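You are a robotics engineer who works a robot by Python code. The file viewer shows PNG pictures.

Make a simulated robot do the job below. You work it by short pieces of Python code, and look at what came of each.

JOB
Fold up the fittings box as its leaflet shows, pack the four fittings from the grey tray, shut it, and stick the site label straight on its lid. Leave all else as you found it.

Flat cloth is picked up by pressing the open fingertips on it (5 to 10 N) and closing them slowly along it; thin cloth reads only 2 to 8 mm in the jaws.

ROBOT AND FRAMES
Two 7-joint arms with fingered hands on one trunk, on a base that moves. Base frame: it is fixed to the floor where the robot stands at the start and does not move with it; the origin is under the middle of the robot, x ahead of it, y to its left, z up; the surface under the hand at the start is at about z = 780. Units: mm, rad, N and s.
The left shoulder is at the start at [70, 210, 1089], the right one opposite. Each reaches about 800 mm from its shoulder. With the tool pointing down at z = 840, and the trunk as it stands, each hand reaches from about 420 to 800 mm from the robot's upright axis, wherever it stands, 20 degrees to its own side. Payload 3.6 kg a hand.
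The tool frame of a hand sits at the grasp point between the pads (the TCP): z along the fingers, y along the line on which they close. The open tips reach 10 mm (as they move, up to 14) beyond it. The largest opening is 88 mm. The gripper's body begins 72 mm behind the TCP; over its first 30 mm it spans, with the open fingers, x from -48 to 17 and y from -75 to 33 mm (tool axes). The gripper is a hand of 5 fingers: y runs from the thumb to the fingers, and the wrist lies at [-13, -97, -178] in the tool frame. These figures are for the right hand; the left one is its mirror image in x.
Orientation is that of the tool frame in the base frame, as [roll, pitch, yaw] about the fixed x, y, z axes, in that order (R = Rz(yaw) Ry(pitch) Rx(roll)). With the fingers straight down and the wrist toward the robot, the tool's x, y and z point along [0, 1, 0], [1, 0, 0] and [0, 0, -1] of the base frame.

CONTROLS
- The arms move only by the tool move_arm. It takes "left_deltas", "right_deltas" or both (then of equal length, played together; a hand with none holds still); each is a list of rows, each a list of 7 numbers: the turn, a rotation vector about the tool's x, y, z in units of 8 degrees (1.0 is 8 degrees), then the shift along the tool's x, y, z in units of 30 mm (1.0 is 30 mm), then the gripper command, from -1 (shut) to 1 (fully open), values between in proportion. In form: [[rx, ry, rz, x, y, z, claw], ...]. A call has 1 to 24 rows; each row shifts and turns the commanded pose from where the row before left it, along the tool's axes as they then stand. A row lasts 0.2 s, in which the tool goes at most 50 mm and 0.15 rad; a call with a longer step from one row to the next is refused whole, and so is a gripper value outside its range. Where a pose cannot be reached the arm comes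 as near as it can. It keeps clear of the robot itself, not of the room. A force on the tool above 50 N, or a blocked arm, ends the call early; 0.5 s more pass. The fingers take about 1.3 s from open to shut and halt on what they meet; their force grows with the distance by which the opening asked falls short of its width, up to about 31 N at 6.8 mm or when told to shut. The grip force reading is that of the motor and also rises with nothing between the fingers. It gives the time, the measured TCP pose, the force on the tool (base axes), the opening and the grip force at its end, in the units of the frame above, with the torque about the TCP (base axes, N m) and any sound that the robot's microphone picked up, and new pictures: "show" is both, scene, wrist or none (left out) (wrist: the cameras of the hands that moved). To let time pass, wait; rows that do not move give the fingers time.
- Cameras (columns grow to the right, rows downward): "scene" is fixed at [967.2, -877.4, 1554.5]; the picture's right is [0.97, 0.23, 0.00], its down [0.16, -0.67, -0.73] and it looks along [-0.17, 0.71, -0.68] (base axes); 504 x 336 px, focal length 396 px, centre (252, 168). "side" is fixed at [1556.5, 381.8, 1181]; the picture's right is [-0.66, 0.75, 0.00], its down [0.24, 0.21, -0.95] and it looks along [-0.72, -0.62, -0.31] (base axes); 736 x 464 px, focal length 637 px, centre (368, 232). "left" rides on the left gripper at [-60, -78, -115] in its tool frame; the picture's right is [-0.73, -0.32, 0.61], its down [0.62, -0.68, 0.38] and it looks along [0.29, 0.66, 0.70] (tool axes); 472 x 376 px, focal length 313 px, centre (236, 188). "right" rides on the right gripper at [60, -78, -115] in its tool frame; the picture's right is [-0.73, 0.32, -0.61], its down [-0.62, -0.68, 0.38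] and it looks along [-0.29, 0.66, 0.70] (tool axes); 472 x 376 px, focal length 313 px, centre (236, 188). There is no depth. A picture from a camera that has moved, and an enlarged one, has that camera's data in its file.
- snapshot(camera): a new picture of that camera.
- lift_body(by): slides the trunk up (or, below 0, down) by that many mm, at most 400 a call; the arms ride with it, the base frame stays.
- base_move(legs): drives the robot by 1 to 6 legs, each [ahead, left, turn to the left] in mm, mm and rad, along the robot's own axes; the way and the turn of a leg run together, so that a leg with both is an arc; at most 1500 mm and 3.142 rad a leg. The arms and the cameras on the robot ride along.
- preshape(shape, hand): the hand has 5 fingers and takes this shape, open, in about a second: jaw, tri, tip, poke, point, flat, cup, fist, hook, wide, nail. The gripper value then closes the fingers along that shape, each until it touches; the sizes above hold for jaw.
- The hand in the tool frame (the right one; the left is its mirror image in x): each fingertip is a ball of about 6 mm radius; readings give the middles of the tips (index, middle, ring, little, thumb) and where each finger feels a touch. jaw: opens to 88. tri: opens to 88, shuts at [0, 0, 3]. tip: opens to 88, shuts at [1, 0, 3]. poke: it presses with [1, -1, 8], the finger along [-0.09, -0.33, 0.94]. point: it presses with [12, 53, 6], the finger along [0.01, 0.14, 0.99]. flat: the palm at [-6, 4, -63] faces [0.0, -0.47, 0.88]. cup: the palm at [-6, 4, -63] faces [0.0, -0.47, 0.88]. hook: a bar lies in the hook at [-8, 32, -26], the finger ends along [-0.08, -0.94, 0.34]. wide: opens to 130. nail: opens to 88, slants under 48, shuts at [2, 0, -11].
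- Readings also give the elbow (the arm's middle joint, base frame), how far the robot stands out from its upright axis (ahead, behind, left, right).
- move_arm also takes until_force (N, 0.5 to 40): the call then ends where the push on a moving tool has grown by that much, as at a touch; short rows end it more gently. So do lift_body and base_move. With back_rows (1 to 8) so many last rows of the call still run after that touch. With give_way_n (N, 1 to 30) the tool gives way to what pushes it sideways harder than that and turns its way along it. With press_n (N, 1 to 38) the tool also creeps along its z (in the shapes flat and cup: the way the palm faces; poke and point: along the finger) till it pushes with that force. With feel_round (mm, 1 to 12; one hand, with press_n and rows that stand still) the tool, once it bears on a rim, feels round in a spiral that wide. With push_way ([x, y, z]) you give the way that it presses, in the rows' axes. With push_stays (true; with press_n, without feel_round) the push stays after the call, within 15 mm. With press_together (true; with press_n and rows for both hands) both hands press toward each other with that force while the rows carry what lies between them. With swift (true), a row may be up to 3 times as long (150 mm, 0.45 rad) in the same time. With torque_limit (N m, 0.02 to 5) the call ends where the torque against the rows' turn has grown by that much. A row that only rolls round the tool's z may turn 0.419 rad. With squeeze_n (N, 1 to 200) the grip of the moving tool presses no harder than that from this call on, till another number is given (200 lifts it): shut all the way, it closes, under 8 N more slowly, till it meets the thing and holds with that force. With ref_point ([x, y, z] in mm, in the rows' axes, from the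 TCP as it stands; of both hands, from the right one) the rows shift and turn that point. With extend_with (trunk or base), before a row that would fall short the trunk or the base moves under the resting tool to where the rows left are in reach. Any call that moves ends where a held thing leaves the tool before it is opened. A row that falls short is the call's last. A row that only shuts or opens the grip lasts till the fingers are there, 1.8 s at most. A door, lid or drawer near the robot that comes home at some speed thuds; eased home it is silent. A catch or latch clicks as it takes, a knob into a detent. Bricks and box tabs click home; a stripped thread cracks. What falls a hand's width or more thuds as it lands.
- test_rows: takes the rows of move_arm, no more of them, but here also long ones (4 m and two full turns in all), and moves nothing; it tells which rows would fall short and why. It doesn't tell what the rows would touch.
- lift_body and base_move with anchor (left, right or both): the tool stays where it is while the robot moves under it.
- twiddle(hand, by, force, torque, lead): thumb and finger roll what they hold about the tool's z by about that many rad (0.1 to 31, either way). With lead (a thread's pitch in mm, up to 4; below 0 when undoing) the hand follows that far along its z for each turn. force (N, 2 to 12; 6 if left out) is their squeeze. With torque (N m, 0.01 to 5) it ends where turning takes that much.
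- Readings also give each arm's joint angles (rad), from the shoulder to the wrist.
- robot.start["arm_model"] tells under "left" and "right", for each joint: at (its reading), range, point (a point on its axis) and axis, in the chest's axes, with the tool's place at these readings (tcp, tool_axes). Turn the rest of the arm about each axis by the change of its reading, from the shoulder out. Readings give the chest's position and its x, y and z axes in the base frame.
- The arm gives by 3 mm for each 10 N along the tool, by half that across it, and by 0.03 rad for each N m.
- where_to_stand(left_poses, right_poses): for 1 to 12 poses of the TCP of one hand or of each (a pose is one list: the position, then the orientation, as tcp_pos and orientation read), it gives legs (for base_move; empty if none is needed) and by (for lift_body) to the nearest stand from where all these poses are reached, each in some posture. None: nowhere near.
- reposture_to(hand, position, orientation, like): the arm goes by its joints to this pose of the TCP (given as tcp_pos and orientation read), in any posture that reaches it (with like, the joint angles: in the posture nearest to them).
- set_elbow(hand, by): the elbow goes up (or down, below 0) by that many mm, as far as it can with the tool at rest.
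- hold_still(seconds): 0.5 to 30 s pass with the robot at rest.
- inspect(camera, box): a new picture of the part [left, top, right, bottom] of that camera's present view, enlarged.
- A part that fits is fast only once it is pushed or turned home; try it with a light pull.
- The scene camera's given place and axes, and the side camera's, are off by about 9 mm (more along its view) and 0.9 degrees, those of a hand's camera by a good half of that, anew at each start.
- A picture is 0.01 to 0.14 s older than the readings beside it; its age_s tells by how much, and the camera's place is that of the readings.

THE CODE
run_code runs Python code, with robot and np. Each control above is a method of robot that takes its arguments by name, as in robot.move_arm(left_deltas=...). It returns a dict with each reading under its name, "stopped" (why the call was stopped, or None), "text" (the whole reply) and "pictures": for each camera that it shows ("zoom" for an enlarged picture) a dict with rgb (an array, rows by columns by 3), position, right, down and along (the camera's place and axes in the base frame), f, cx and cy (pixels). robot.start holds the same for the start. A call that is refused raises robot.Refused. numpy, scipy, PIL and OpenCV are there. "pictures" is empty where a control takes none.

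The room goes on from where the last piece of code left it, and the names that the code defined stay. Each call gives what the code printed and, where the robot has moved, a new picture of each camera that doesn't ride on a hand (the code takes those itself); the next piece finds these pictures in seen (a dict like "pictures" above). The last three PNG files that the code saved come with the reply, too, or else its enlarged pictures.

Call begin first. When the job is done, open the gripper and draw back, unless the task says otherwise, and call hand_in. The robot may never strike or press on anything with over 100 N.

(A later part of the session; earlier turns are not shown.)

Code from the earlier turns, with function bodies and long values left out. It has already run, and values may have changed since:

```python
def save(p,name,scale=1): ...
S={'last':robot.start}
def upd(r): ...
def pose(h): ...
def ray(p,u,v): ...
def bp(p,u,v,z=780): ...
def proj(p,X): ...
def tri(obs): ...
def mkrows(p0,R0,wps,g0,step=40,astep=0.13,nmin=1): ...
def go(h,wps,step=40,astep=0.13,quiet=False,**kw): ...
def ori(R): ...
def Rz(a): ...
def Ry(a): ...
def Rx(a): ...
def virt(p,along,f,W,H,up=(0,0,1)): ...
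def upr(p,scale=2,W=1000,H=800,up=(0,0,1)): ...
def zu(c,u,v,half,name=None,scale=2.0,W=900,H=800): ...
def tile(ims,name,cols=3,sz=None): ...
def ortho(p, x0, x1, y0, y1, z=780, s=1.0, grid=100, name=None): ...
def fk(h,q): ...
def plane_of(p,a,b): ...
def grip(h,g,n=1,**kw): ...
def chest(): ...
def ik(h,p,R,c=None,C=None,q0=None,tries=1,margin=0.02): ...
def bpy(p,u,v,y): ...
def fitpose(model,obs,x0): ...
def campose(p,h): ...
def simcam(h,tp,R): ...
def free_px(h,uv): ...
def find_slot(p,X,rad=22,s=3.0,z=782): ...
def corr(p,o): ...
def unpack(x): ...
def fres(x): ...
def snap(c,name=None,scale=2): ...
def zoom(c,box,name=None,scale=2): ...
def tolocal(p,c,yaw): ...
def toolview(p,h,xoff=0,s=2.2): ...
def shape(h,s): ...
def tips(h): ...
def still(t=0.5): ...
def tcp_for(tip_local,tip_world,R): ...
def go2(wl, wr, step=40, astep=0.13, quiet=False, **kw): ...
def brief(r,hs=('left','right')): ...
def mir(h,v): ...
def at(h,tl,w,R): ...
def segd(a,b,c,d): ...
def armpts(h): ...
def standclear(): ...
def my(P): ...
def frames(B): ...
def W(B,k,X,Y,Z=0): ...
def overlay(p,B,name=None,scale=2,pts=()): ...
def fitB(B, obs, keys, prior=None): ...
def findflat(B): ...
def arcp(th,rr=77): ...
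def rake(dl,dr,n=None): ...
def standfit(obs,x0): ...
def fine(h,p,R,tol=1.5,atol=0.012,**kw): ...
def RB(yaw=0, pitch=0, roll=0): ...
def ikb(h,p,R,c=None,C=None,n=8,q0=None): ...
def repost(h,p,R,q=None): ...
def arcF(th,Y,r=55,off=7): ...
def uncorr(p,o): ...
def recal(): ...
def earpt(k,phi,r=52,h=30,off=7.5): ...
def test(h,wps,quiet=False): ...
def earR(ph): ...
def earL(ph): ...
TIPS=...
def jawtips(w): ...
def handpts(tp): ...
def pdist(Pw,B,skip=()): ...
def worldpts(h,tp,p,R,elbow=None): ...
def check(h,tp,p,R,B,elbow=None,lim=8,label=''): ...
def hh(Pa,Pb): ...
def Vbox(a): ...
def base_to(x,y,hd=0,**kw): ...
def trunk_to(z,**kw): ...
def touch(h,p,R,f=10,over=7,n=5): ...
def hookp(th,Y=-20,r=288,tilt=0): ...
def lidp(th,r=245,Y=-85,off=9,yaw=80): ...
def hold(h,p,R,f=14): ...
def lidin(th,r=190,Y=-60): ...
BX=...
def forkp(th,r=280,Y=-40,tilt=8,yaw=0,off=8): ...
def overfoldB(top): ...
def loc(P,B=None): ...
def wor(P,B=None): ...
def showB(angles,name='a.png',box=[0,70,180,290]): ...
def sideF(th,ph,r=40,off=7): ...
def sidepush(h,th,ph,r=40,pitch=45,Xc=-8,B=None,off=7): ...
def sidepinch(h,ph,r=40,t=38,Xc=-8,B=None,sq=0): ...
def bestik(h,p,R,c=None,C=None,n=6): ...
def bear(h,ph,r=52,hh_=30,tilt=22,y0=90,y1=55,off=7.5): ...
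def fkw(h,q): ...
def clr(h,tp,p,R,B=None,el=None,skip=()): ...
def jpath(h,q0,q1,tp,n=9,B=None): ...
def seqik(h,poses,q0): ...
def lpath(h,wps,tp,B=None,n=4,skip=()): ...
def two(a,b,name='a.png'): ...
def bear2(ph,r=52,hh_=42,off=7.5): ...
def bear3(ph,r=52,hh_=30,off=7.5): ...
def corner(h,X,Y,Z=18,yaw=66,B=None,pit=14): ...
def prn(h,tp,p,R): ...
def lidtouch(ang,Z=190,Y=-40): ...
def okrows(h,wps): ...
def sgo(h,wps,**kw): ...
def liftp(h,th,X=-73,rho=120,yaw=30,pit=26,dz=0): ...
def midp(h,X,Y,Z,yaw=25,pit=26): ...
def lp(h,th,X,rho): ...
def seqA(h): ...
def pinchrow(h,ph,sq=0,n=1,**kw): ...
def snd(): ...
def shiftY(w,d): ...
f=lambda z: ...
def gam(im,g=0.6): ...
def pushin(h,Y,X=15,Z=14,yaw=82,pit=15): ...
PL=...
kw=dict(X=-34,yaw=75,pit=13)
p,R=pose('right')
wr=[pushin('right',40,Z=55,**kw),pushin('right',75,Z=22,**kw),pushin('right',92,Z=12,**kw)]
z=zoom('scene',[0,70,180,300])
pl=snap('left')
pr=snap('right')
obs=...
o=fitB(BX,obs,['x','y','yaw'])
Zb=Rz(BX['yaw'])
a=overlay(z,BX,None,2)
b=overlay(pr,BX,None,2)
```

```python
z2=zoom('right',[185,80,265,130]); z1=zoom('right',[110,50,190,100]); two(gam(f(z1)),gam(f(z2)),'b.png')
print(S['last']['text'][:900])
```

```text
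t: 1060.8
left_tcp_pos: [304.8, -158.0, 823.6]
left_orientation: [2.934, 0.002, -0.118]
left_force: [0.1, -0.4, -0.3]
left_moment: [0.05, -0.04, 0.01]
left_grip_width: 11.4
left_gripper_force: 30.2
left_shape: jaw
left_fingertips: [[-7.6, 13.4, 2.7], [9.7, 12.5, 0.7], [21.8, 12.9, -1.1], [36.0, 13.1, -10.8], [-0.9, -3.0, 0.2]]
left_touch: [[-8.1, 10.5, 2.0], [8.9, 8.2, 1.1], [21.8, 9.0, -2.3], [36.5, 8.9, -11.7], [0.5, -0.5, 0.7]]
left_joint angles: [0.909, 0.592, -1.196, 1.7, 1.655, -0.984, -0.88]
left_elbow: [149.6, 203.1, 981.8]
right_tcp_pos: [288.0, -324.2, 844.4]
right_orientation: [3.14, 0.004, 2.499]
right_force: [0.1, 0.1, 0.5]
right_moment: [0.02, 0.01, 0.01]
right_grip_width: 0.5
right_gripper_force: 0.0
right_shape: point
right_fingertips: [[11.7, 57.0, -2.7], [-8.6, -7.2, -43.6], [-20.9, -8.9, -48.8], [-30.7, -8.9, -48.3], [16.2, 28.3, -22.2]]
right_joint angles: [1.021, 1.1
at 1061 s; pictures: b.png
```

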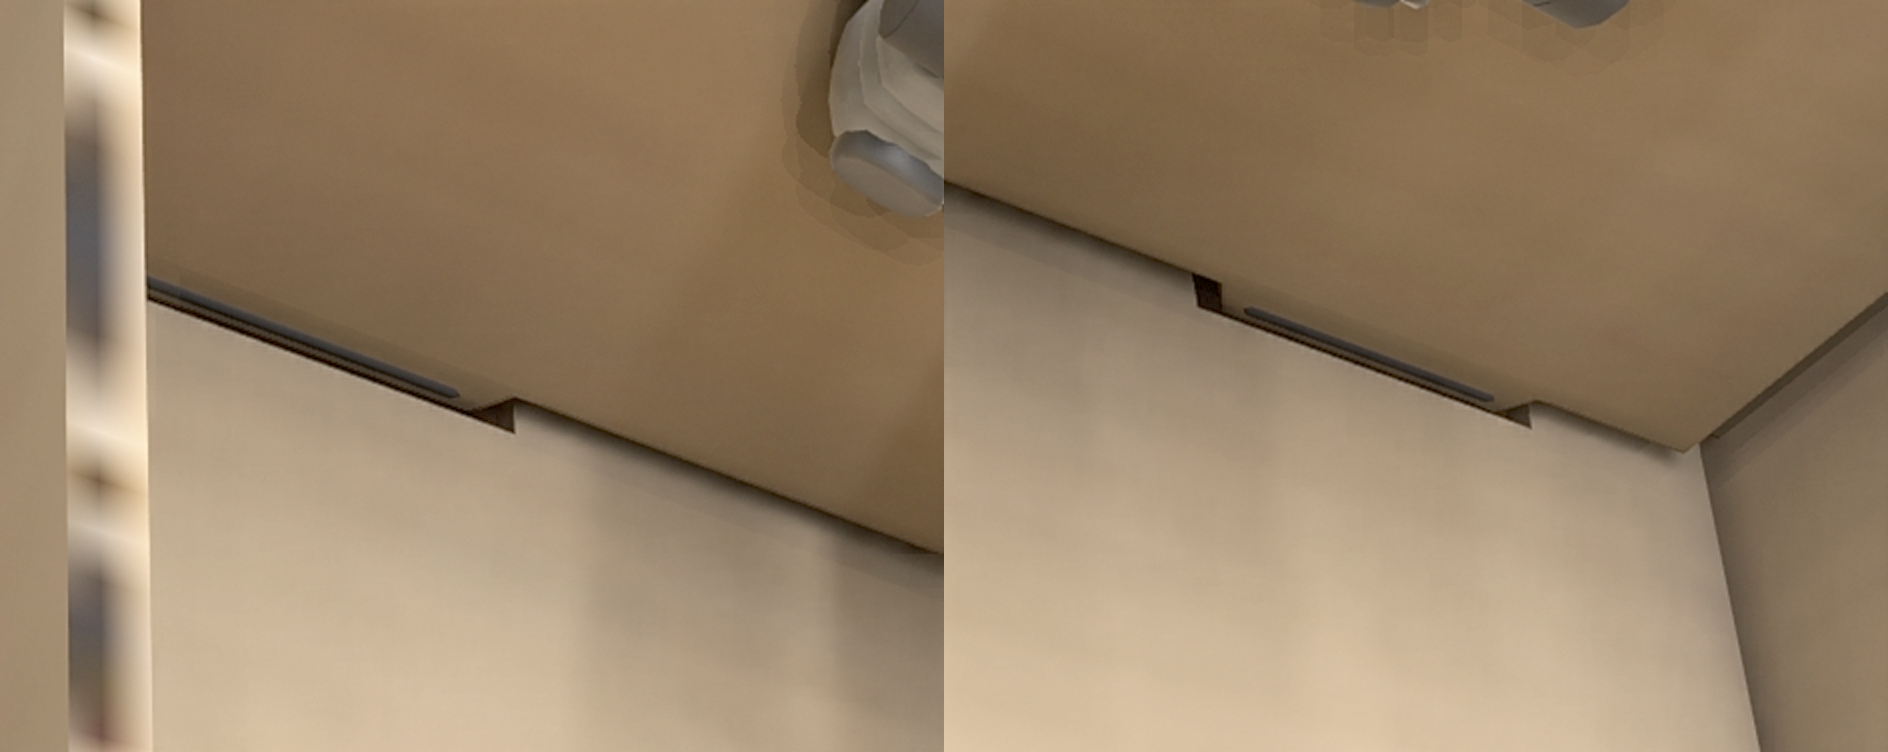

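```python
if '_upd0' not in globals(): _upd0=upd
SND=[]
def upd(r):
    o=_upd0(r)
    try:
        for l in r['text'].split('\n'):
            if any(w in l.lower() for w in ('sound','click','thud','heard','crack')):
                SND.append((r.get('t'),l)); print('   SOUND:',l)
    except Exception as e: pass
    return o
p,R=pose('left'); R0_=Rz(-6.8+2.0)@RB(-90,0,0)
r=go('left',[(p+np.array([0,0,-0.5]),Rz(-4.8)@RB(-90,6,0),-1.0,2),(p+np.array([0,0,-1.5]),Rz(-4.8)@RB(-90,0,0),-1.0,3)]); still(0.5)
print(S['last']['left_mean force'],[loc(t).round(0) for t in tips('left')])
z2=zoom('right',[185,80,265,130])
r=go('left',[(pose('left')[0],pose('left')[1],-0.2,4)],squeeze_n=10); still(0.7)
z3=zoom('right',[185,80,265,130]); two(gam(f(z2)),gam(f(z3)),'b.png')
pr=snap('right'); overlay(pr,BX,'a.png',2)
```

```text
t=1062.3 stop=-
  left p=[ 304.2 -158.5  824.3] o=[ 3.133 -0.002 -0.118] F=[-0.4 -2.9  4.1] w=10.4 gf=30.1 touch=[[-8.0, 10.0, 3.0], [8.0, 7.7, 1.1], [23.0, 6.8, -1.0], [33.2, 5.7, -10.4], [-0.4, -0.4, 1.0]]
[-0.07, -1.6, 4.27] [array([-14., 112.,  40.]), array([  1., 111.,  42.]), array([ 14., 111.,  44.]), array([ 27., 111.,  54.]), array([ -9., 128.,  42.])]
   SOUND: heard: click, click
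t=1065.9 stop=-
  left p=[ 304.3 -159.3  824.6] o=[ 3.135 -0.005 -0.119] F=[-0.11 -0.28  0.13] w=35.0 gf=0.0
  {'heard': 'click, click'}
at 1067 s; pictures: scene, side, b.png, a.png
```

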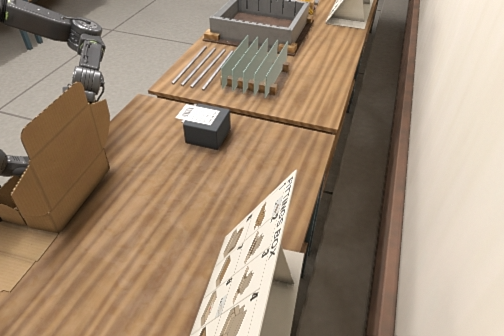

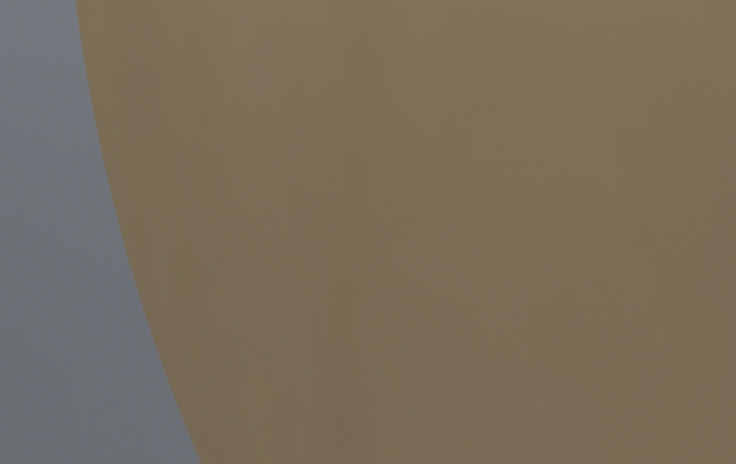

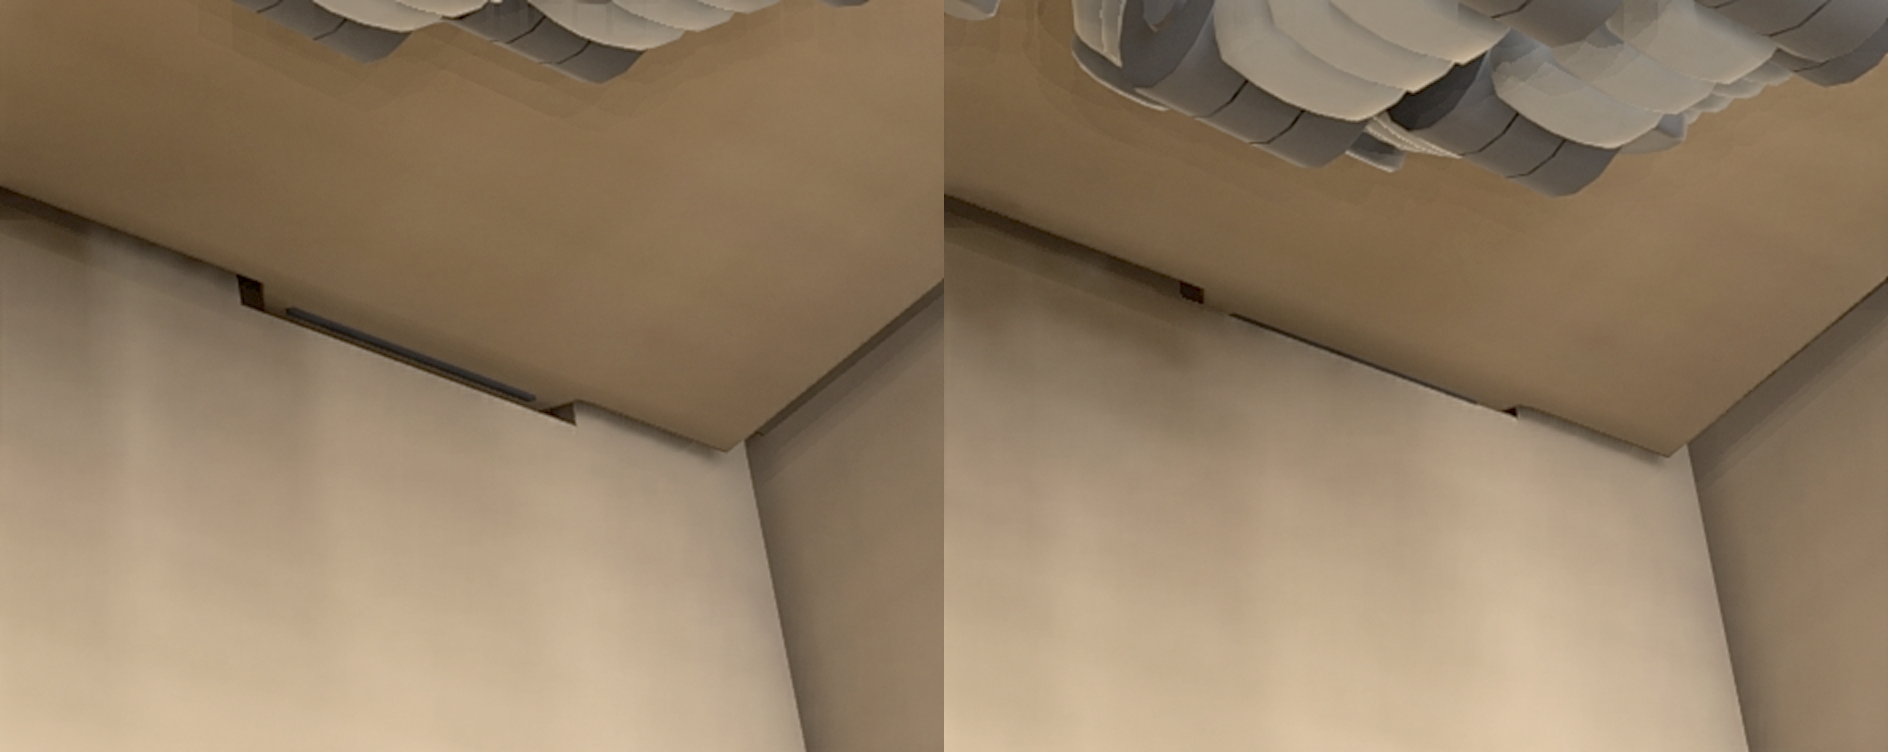

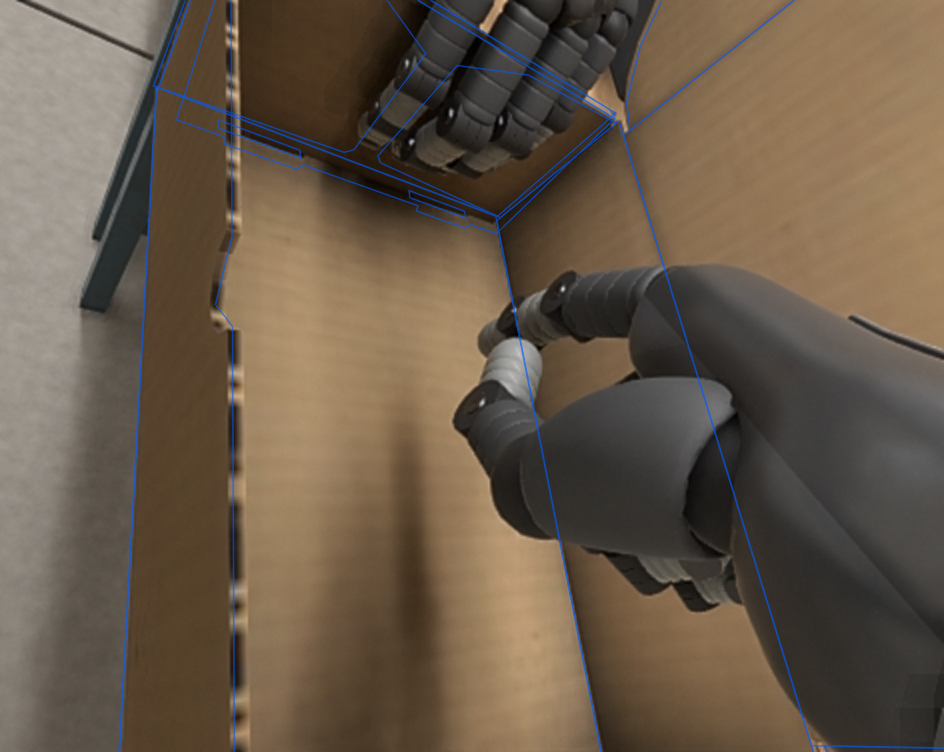

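```python
BX['sL']=90; BX['IL']=90
p,R=pose('right')
wr=[(p+np.array([-5,0,55]),R),(np.array([235,-440,930.]),RB(45,15,0))]
lpath('right',wr,TIPS['point']); r=sgo('right',wr,step=25)
p,R=pose('left')
r=go('left',[(p,RB(-90,0,0),-1.0,6)],squeeze_n=12); still(0.5)
p,R=pose('left')
r=sgo('left',[(p,Rz(-11)@R)],astep=0.02); still(0.5)
r=go('left',[(p,Rz(-11)@R,-0.2,4)]); still(0.5)
Bn=dict(BX); d=np.array([BX['x'],BX['y'],0])-np.array([p[0],p[1],0]); d=Rz(-8)@d; Bn['x'],Bn['y'],Bn['yaw']=p[0]+d[0],p[1]+d[1],BX['yaw']-8
z=zoom('scene',[0,70,180,300]); a=overlay(z,Bn,None,2)
pl=snap('left'); pr=snap('right'); b=overlay(pr,Bn,None,2); two(a,b,'a.png'); overlay(pl,Bn,'b.png',2)
```

```text
[('F', 45, 14, 73), ('lid', 72, 13, 125)]
t=1068.9 stop=-
  right p=[ 235.4 -438.8  928.5] o=[2.875 0.002 2.323] F=[ 0.6  0.  -0.1] w=0.5 gf=0.0
t=1070.6 stop=-
  left p=[ 303.7 -159.8  824.3] o=[ 3.139  0.    -0.037] F=[-0.6 -0.9 -0.2] w=5.7 gf=12.1 touch=[[-5.2, 2.1, 3.5], [8.8, 0.9, 3.6], [23.1, 0.5, 1.6], [36.5, 0.0, -10.6], [-0.1, -6.5, 0.9]]
t=1073.4 stop=-
  left p=[ 303.8 -159.8  824.1] o=[ 3.14   0.006 -0.23 ] F=[ 1.  -0.1  0.7] w=4.1 gf=11.8 touch=[[-4.8, 3.8, 3.8], [8.2, 0.9, 3.0], [21.8, -2.5, -1.3], None, [-0.6, -6.9, 1.7]]
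t=1075.3 stop=-
  left p=[ 303.9 -158.6  824.8] o=[-3.141  0.006 -0.233] F=[-0.3 -0.1 -0.3] w=34.0 gf=0.0
at 1076 s; pictures: scene, side, a.png, b.png
```

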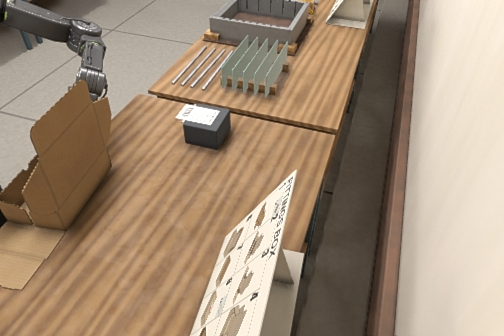

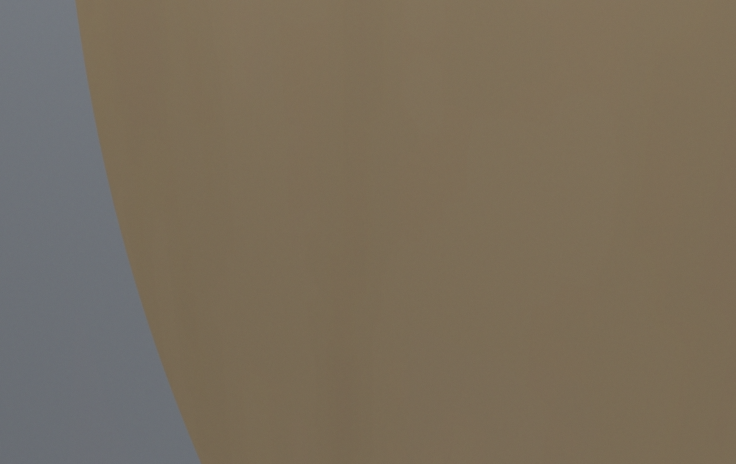

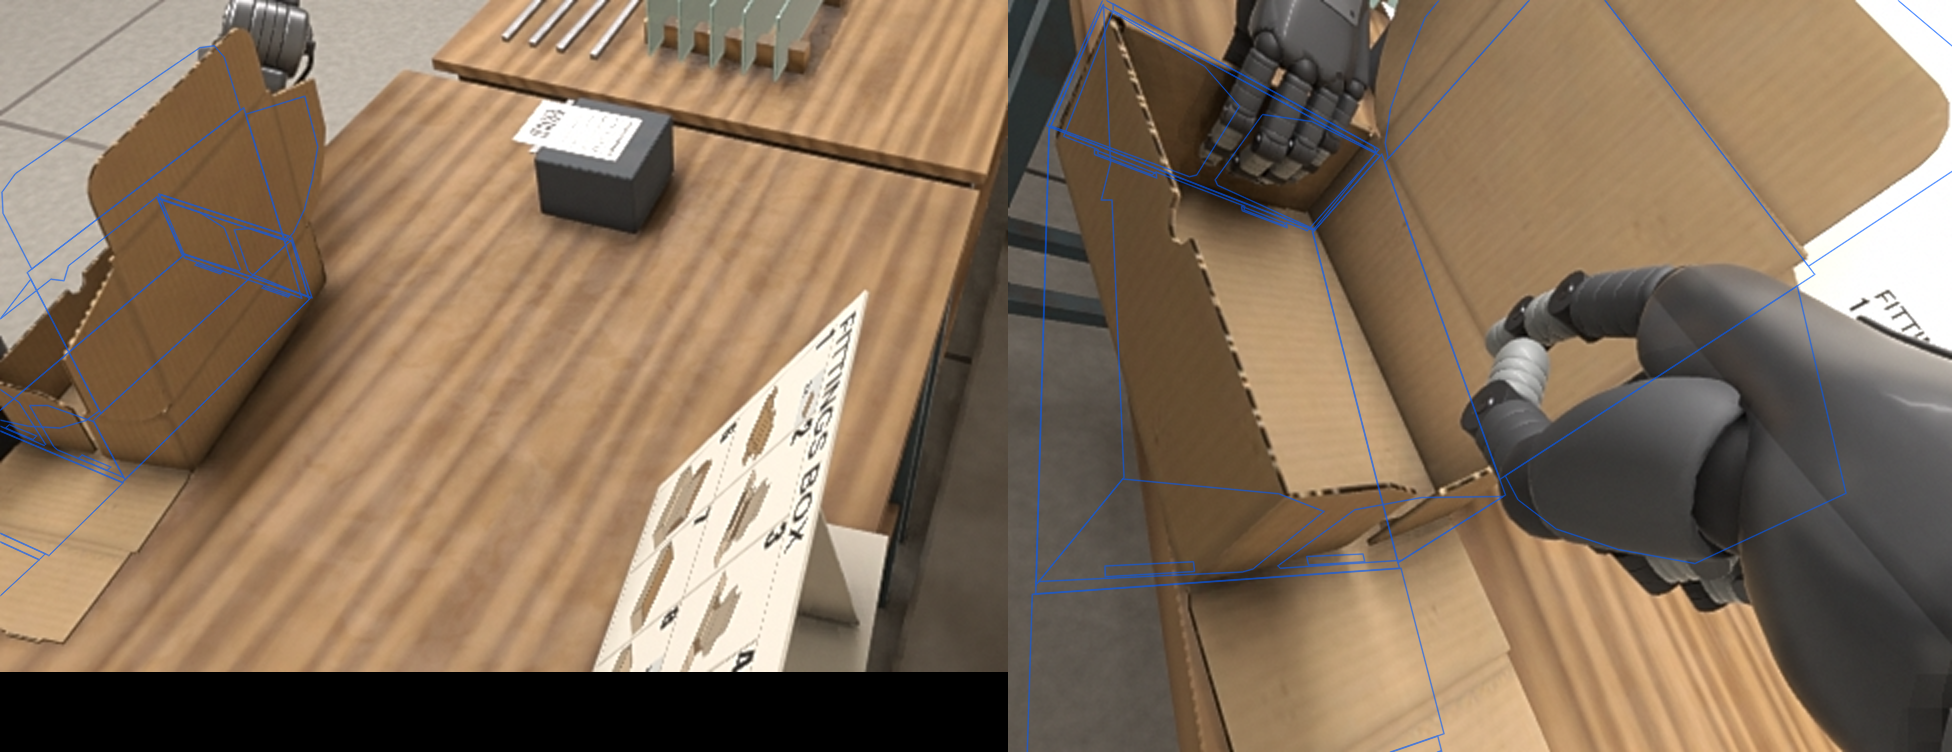

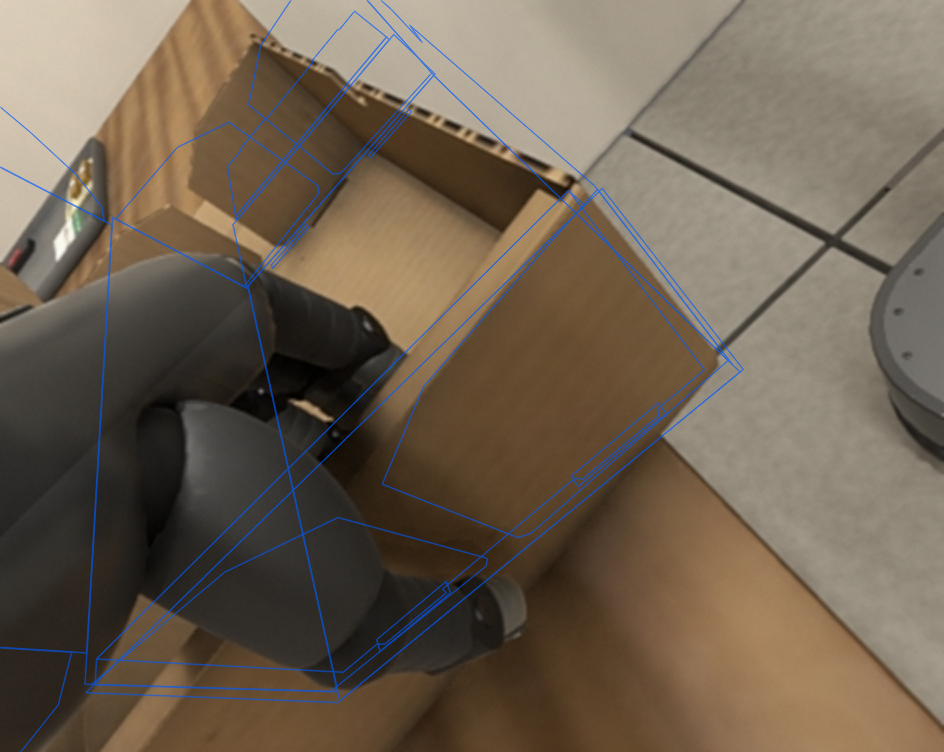

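```python
obs=[(z,'base',(80,-123),(192/2,471/2)),(z,'SR',(80,-201),(137/2,552/2)),(z,'IR',(73,-283),(66/2,641/2)),(z,'base',(80,124),(326/2,279/2)),
     (pr,'SR',(80,-201),(251,325.5)),(pr,'SR',(-80,-124),(90,296))]
o=fitB(BX,obs,['x','y','yaw']); BX.update(o); Zb=Rz(BX['yaw'])
a=overlay(z,BX,None,2); b=overlay(pr,BX,None,2); two(a,b,'a.png')
print([loc(t).round(0) for t in tips('left')])
for u,v in ((66,230),(83,335)): print(bp(pr,u,v,780.3).round(0))
```

```text
{'x': 315.8, 'y': -275.7, 'yaw': 1.4} res mm [-0.7  3.2  0.7 -0.3 -0.1  0.3 -0.1  1.8 -1.1 -3.2 -1.1  0.1]
[array([-20.,  96.,  40.]), array([-5., 93., 40.]), array([ 7., 89., 43.]), array([19., 83., 53.]), array([ -3., 141.,  41.])]
[ 236. -343.  780.]
[ 228. -428.  780.]
at 1076 s; pictures: a.png
```

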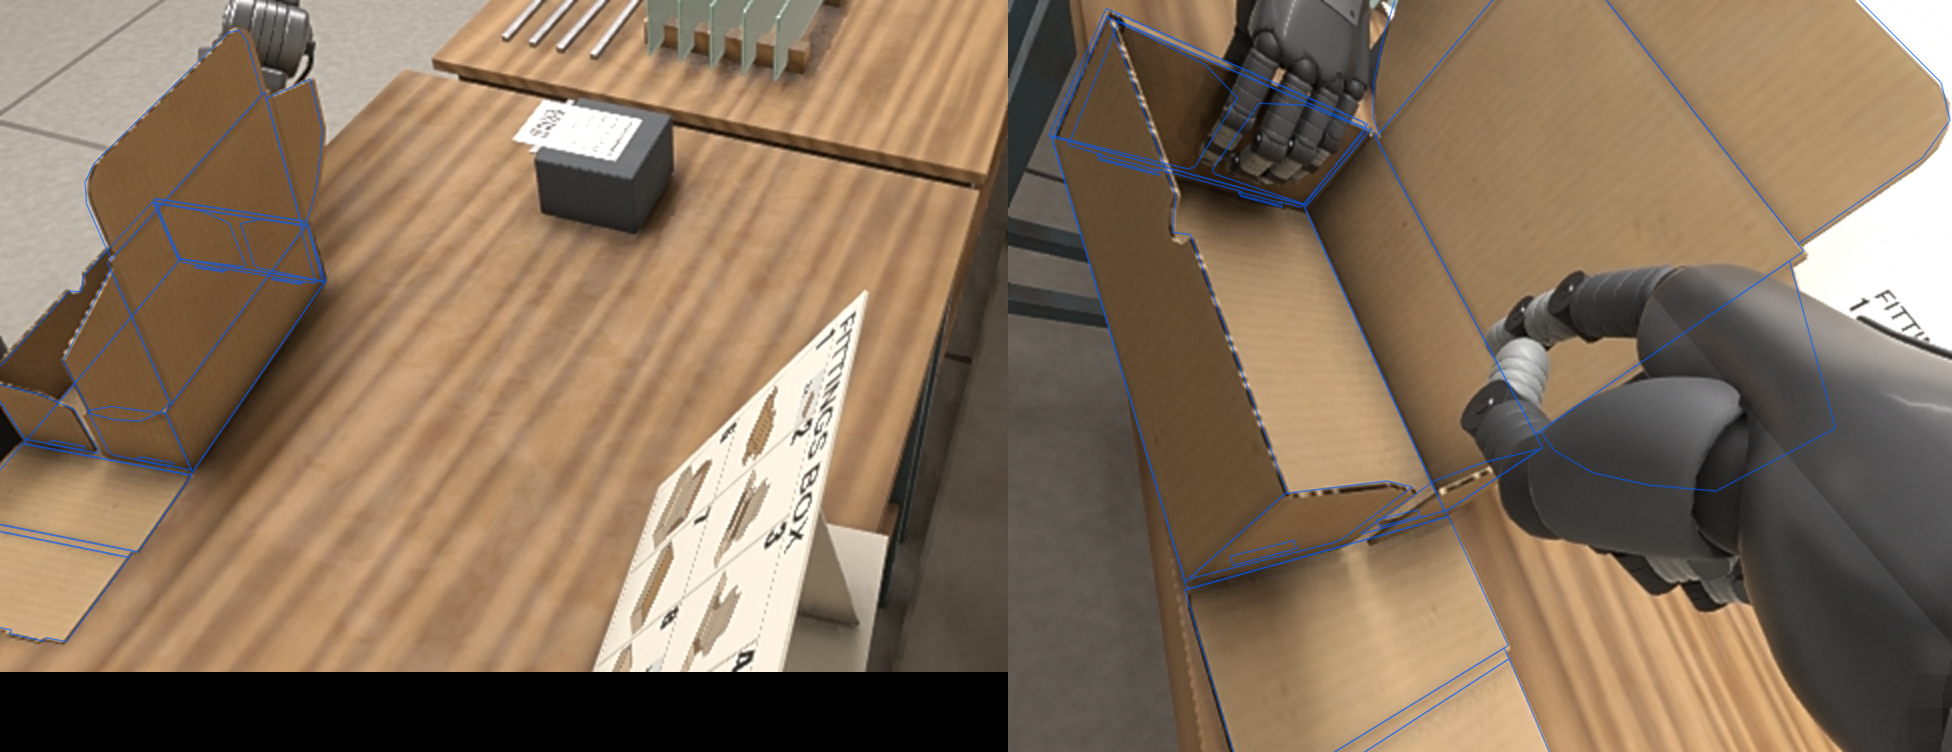

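```python
def edge_x(y): return 270+0.099*y
p,R=pose('left')
r=sgo('left',[(p+np.array([0,2,75]),R)],step=20)
wr=[corner('right',0,200,90),corner('right',62,165,28),corner('right',100,135,20),corner('right',103,104)]
lpath('right',wr,TIPS['point']); print(okrows('right',wr+[corner('right',56,104)]))
```

```text
t=1077.0 stop=-
  left p=[ 303.  -156.2  899.8] o=[ 3.135  0.002 -0.231] F=[ 0.1 -0.5 -0.1] w=34.9 gf=0.1
[('eFR', 58, 0, 85), ('SR', 21, 0, 23), ('SR', 17, 0, 15), ('B', 7, 10, 13)]
(True, 'every row is in reach\nright fingertips at the last pose, as now bent (base frame): [[373.0, -379.0, 799.0], [365.0, -450.0, 831.0], [376.0, -457.0, 835.0], [385.0, -463.0, 838.0], [358.0, -407.0, 815.0]]')
at 1077 s; pictures: scene, side
```

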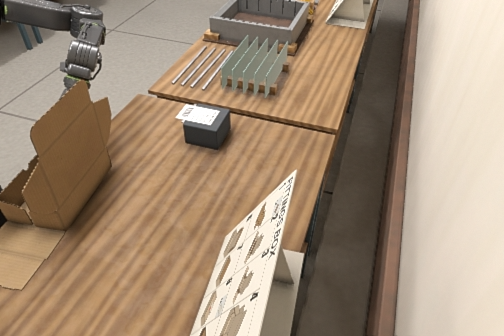

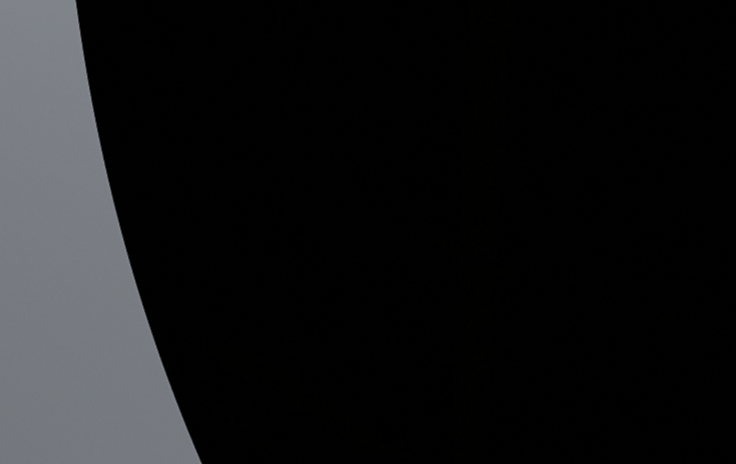

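```python
r=sgo('right',wr,step=18); fine('right',*wr[-1])
r=sgo('right',[corner('right',94-37,110)],step=5)
r=sgo('right',[corner('right',68,112),corner('right',66,145,22),corner('right',30,215,90)],step=12)
Bn=dict(BX); Bn['x'],Bn['y'],Bn['yaw']=296,-277,-7
z=zoom('scene',[0,70,180,300]); a=overlay(z,Bn,None,2)
pl=snap('left'); pr=snap('right'); b=overlay(pr,Bn,None,2); two(a,b,'a.png'); overlay(pl,Bn,'b.png',2)
```

```text
t=1081.3 stop=-
  right p=[ 411.2 -427.9  786.5] o=[2.901 0.    2.746] F=[-0.4  0.   0.3] w=0.5 gf=0.0
t=1084.5 stop=-
  right p=[ 365.6 -439.2  787.4] o=[ 2.89  -0.006  2.744] F=[ 0.5 -0.6  0. ] w=80.5 gf=0.0
t=1087.8 stop=-
  right p=[ 342.1 -541.3  857.8] o=[2.9   0.    2.743] F=[ 0.8 -0.5  0.5] w=80.5 gf=0.0
at 1088 s; pictures: scene, side, a.png, b.png
```

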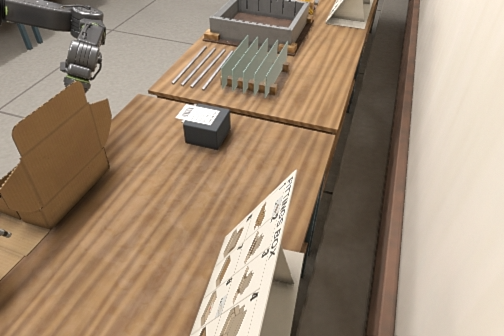

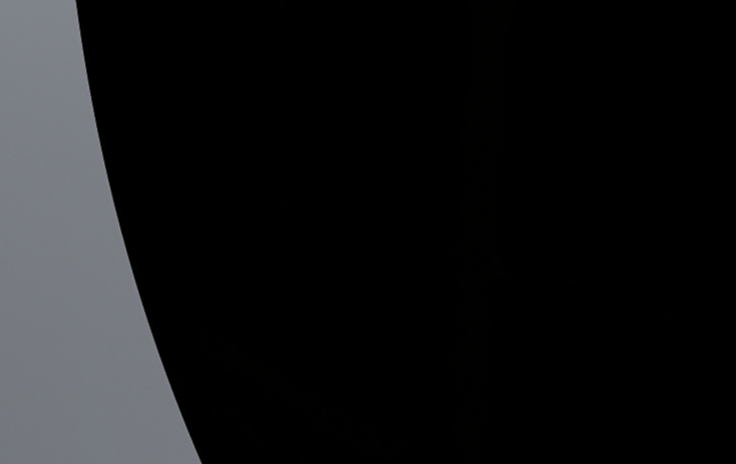

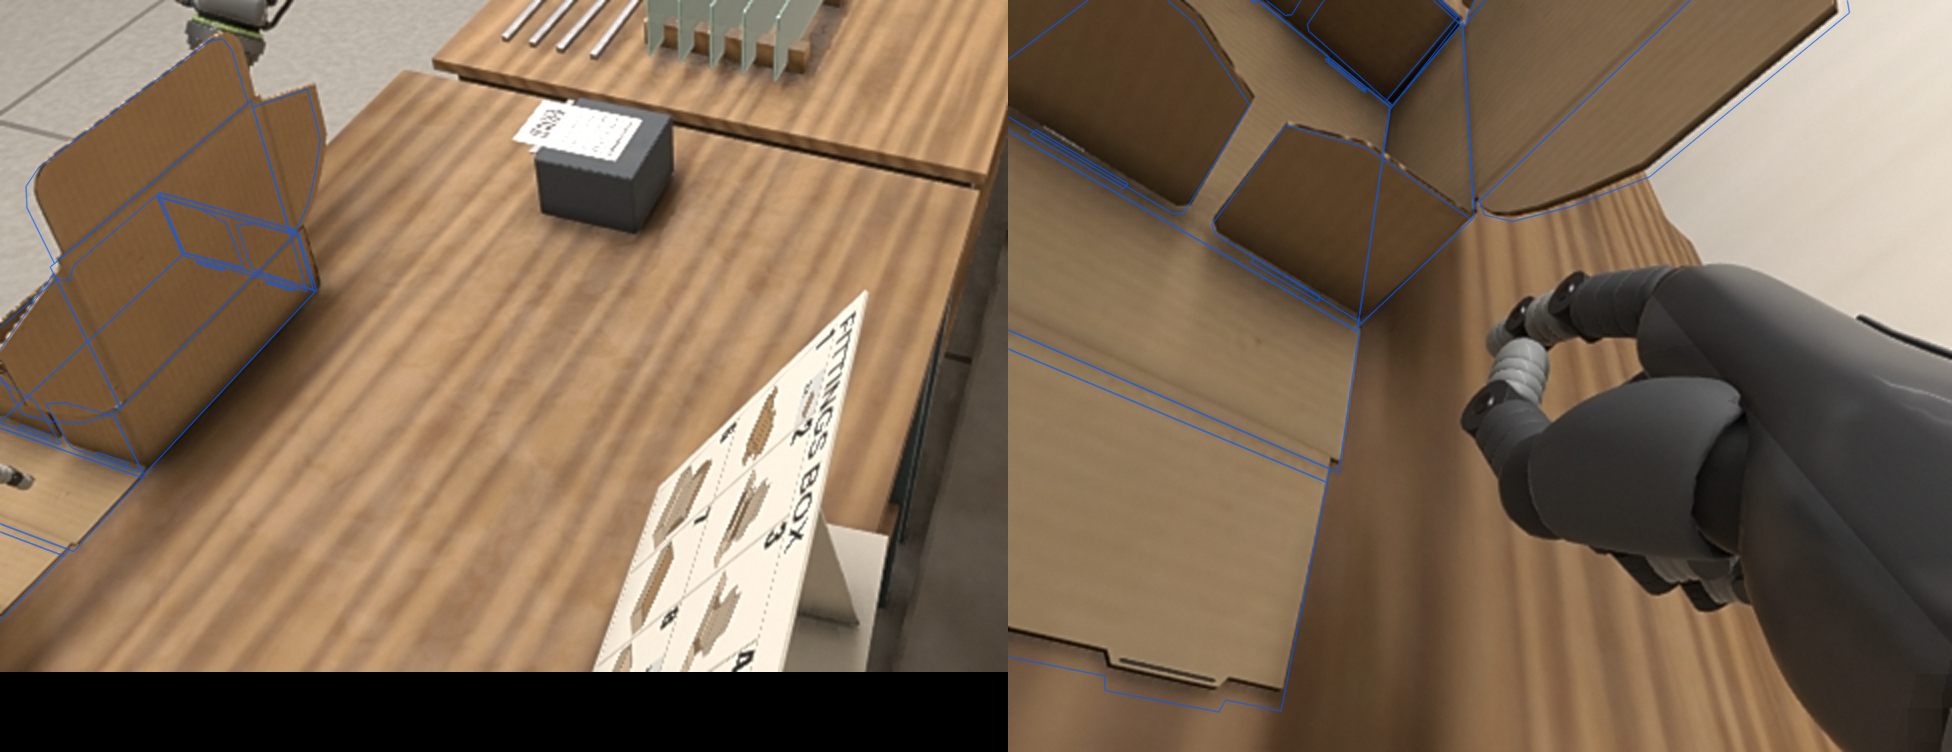

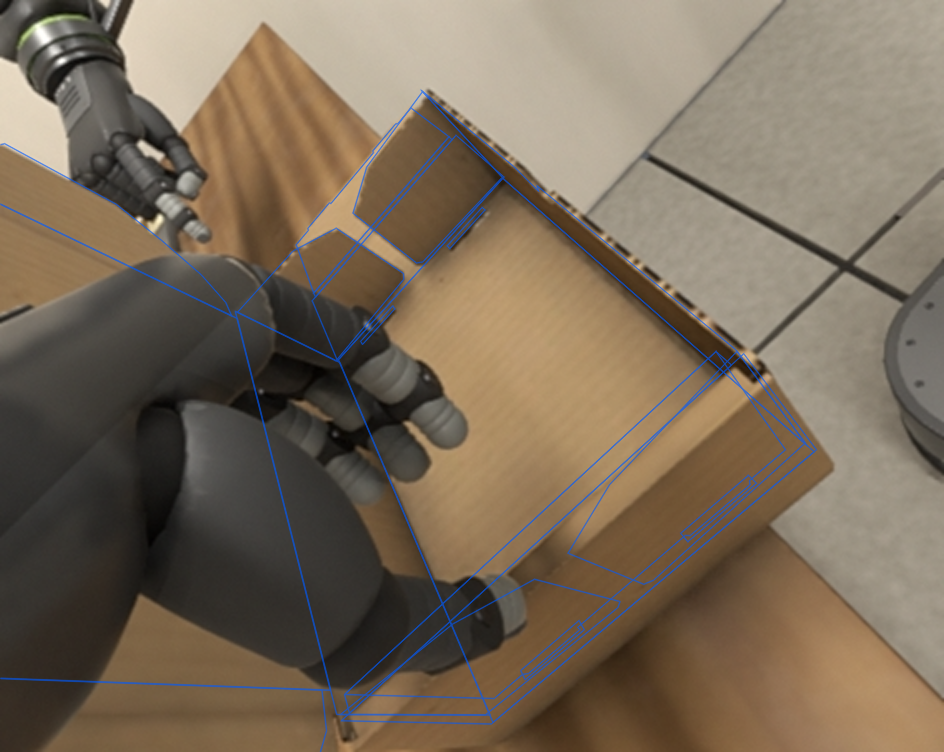

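```python
obs=[(pr,'IR',(73,-283),(137.5,344.5)),(pr,'SR',(80,-201),(166.5,231)),(pr,'base',(80,-123),(175.5,161.5)),(pl,'base',(-80,125.5),(416.5,233)),(pl,'F',(-156,-120),(212.5,45.5))]
o=fitB(Bn,obs,['x','y','yaw']); BX.update(o); Zb=Rz(BX['yaw']); BX['B']=87.5
for Y in (-190,-250): w=wor([-80,Y,0]); print(Y,w.round(0),'overhang',round(edge_x(w[1])-w[0]))
RhL=RB(-60,0,0); phL=wor([10,42,1+9.5])
check('left',jawtips(66),phL,RhL,BX,lim=20)
def seqL(h): return [midp(h,-105,186,-17),midp(h,-63,186,-15),liftp(h,45,-45,100,yaw=25,pit=26),liftp(h,87,-35,100,yaw=45,pit=26)]
for c in ([-190,-270,1170],[-190,-310,1170],[-210,-300,1170],[-150,-360,1140],[-170,-340,1150]):
    c=np.array(c,float)
    print(c,[bestik('right',p,R,c,np.eye(3),n=4)[1] for p,R in seqL('right')],[bestik('right',p,R,c,np.eye(3),n=4)[1] for p,R in [sidepush('right',54,0,pitch=47)[:2]]+seqA('right')[2:]],bestik('left',phL,RhL,c,np.eye(3),n=4)[:2])
print(S['last']['left_joint angles'],S['last']['right_joint angles'])
```

```text
{'x': 296.6, 'y': -271.8, 'yaw': -7.1} res mm [-0.   0.3 -0.6 -0.4  0.2  0.5  0.5 -0.1 -0.2  0.8]
-190 [ 194. -450.  782.] overhang 32
-250 [ 186. -510.  782.] overhang 33
 left base{1: 0, 0: 1, 4: 1, 2: 4} B{13: 12, 3: 12, 12: 18} lid{13: 19} table{1: 3, 0: 3, 4: 3, 2: 6}
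[-190. -270. 1170.] [0.42, 0.46, 0.24, 0.27] [0.21, 0.46, 0.53, 0.57, 0.83, 0.62] (0.0, 0.73)
[-190. -310. 1170.] [0.41, 0.45, 0.21, 0.24] [0.33, 0.56, 0.63, 0.69, 0.77, 0.57] (0.0, 0.63)
[-210. -300. 1170.] [0.43, 0.48, 0.25, 0.3] [0.27, 0.5, 0.57, 0.63, 0.64, 0.55] (0.0, 0.63)
[-150. -360. 1140.] [0.29, 0.3, 0.04, 0.05] [0.56, 0.65, 0.67, 0.72, 0.62, 0.58] (0.0, 0.63)
[-170. -340. 1150.] [0.33, 0.35, 0.1, 0.12] [0.47, 0.69, 0.75, 0.79, 0.71, 0.57] (0.0, 0.63)
[1.192, 0.546, -1.276, 1.758, 1.682, -1.204, -0.714] [1.143, 1.353, -1.463, 1.421, 2.482, -1.007, -1.539]
at 1088 s; pictures: none, as the robot has not moved
```

```python
r=sgo('right',[(np.array([250,-590,900.]),RB(50,20,0))])
base_to(-205,-310,0,anchor='both'); trunk_to(1180,anchor='both')
print(pose('left')[0],pose('right')[0],S['last']['left_joint angles'],S['last']['right_joint angles'])
grip('left',0.5,1,squeeze_n=200); shape('right','flat')
wl=[(phL+np.array([-8,10,110]),RB(-70,0,0)),(phL+np.array([0,0,45]),RhL),(phL+np.array([0,0,10]),RhL)]
lpath('left',wl,jawtips(66),skip=('base',)); print(okrows('left',wl+[(phL,RhL)]))
wr=[midp('right',-125,230,90),midp('right',-110,186,20),midp('right',-105,186,-17)]
lpath('right',wr,TIPS['flat']); print(okrows('right',wr+seqL('right')[1:]))
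```

```text
t=1089.2 stop=-
  right p=[ 250.2 -588.6  899.3] o=[2.791 0.007 2.328] F=[ 0.3 -0.9 -0.8] w=80.5 gf=0.1
base None [-206.8, -306.9, 0.004]
trunk None [-198.9, -308.7, 1177.3]
[ 303.1 -155.6  896.1] [ 251.  -586.9  899.4] [1.121, 0.749, -1.203, 1.47, 1.85, -1.333, -1.22] [0.857, 1.515, -1.323, 2.044, 1.97, -0.234, -0.749]
[('lid', 29, 13, 111), ('lid', 14, 13, 48), ('B', 12, 13, 13)]
(True, 'every row is in reach\nleft fingertips at the last pose, as now bent (base frame): [[322.0, -269.0, 789.0], [336.0, -264.0, 789.0], [349.0, -260.0, 792.0], [360.0, -254.0, 803.0], [296.0, -195.0, 789.0]]')
[('IR', 96, 2, 122), ('SR', 29, 2, 999), ('SR', 20, 2, 999)]
(True, 'every row is in reach\nright fingertips at the last pose, as now bent (base frame): [[243.0, -402.0, 881.0], [260.0, -413.0, 872.0], [264.0, -433.0, 872.0], [260.0, -461.0, 871.0], [197.0, -405.0, 884.0]]')
at 1096 s; pictures: scene, side
```

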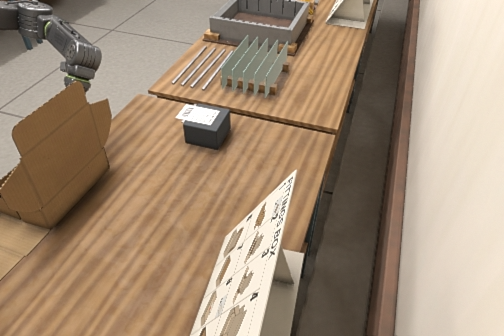

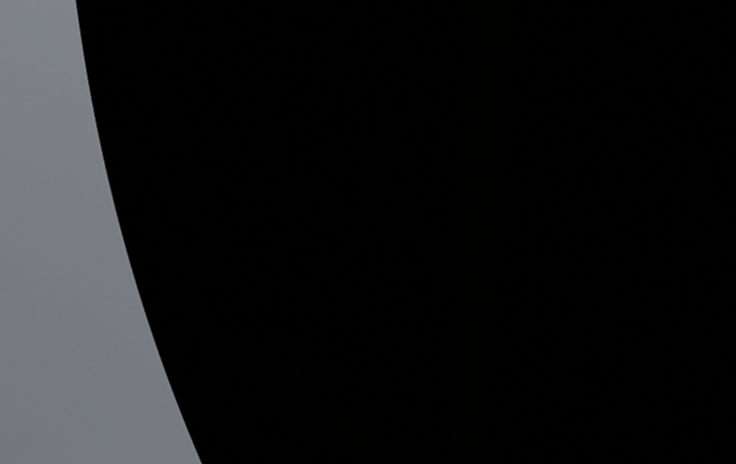

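```python
r=sgo('left',wl,step=25); hold('left',phL,RhL,24)
r=sgo('right',wr,step=22); fine('right',*midp('right',-100,186,-17))
r=go('right',[midp('right',-57,186,-17)],step=3,until_force=2.0)
print([loc(t).round(0) for t in tips('right')])
pr=snap('right'); pl=snap('left'); two(overlay(pr,BX,None,2),overlay(pl,BX,None,2),'a.png')
```

```text
t=1098.4 stop=-
  left p=[ 311.7 -232.7  801.4] o=[-3.135 -0.002  0.393] F=[-1.2  0.7 -0.1] w=66.1 gf=0.1
t=1100.5 stop=stopped in row 8 (left hand): the force on the tool changed by as much as was asked; the commanded pose now li
  left p=[ 312.  -231.1  791.9] o=[3.138 0.    0.402] F=[ 0.9 -0.2  1.6] w=66.4 gf=0.0 touch=[None, [8.4, 40.6, 10.5], None, None, None]
t=1101.9 stop=-
  left p=[ 313.2 -234.   791.7] o=[ 3.131 -0.006  0.4  ] F=[ 0.9   0.44 17.64] w=64.9 gf=0.1 touch=[None, [7.1, 38.5, 8.8], None, None, [-3.1, -46.4, 8.5]]
  {'left_still pressing with': 24}
t=1107.6 stop=-
  right p=[  99.3 -457.8  709.4] o=[2.689 0.003 1.882] F=[-0.7  0.6  0.1] w=0.0 gf=0.0
  {'left_still pressing with': 24}
t=1111.7 stop=-
  right p=[ 143.  -462.7  711.3] o=[ 2.687 -0.006  1.884] F=[-0.6  0.4  0.1] w=0.0 gf=0.0
  {'left_still pressing with': 24}
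[array([ -75., -173.,  -16.]), array([ -59., -186.,  -17.]), array([ -59., -206.,  -17.]), array([ -69., -232.,  -15.]), array([-121., -167.,  -14.])]
at 1112 s; pictures: scene, side, a.png
```

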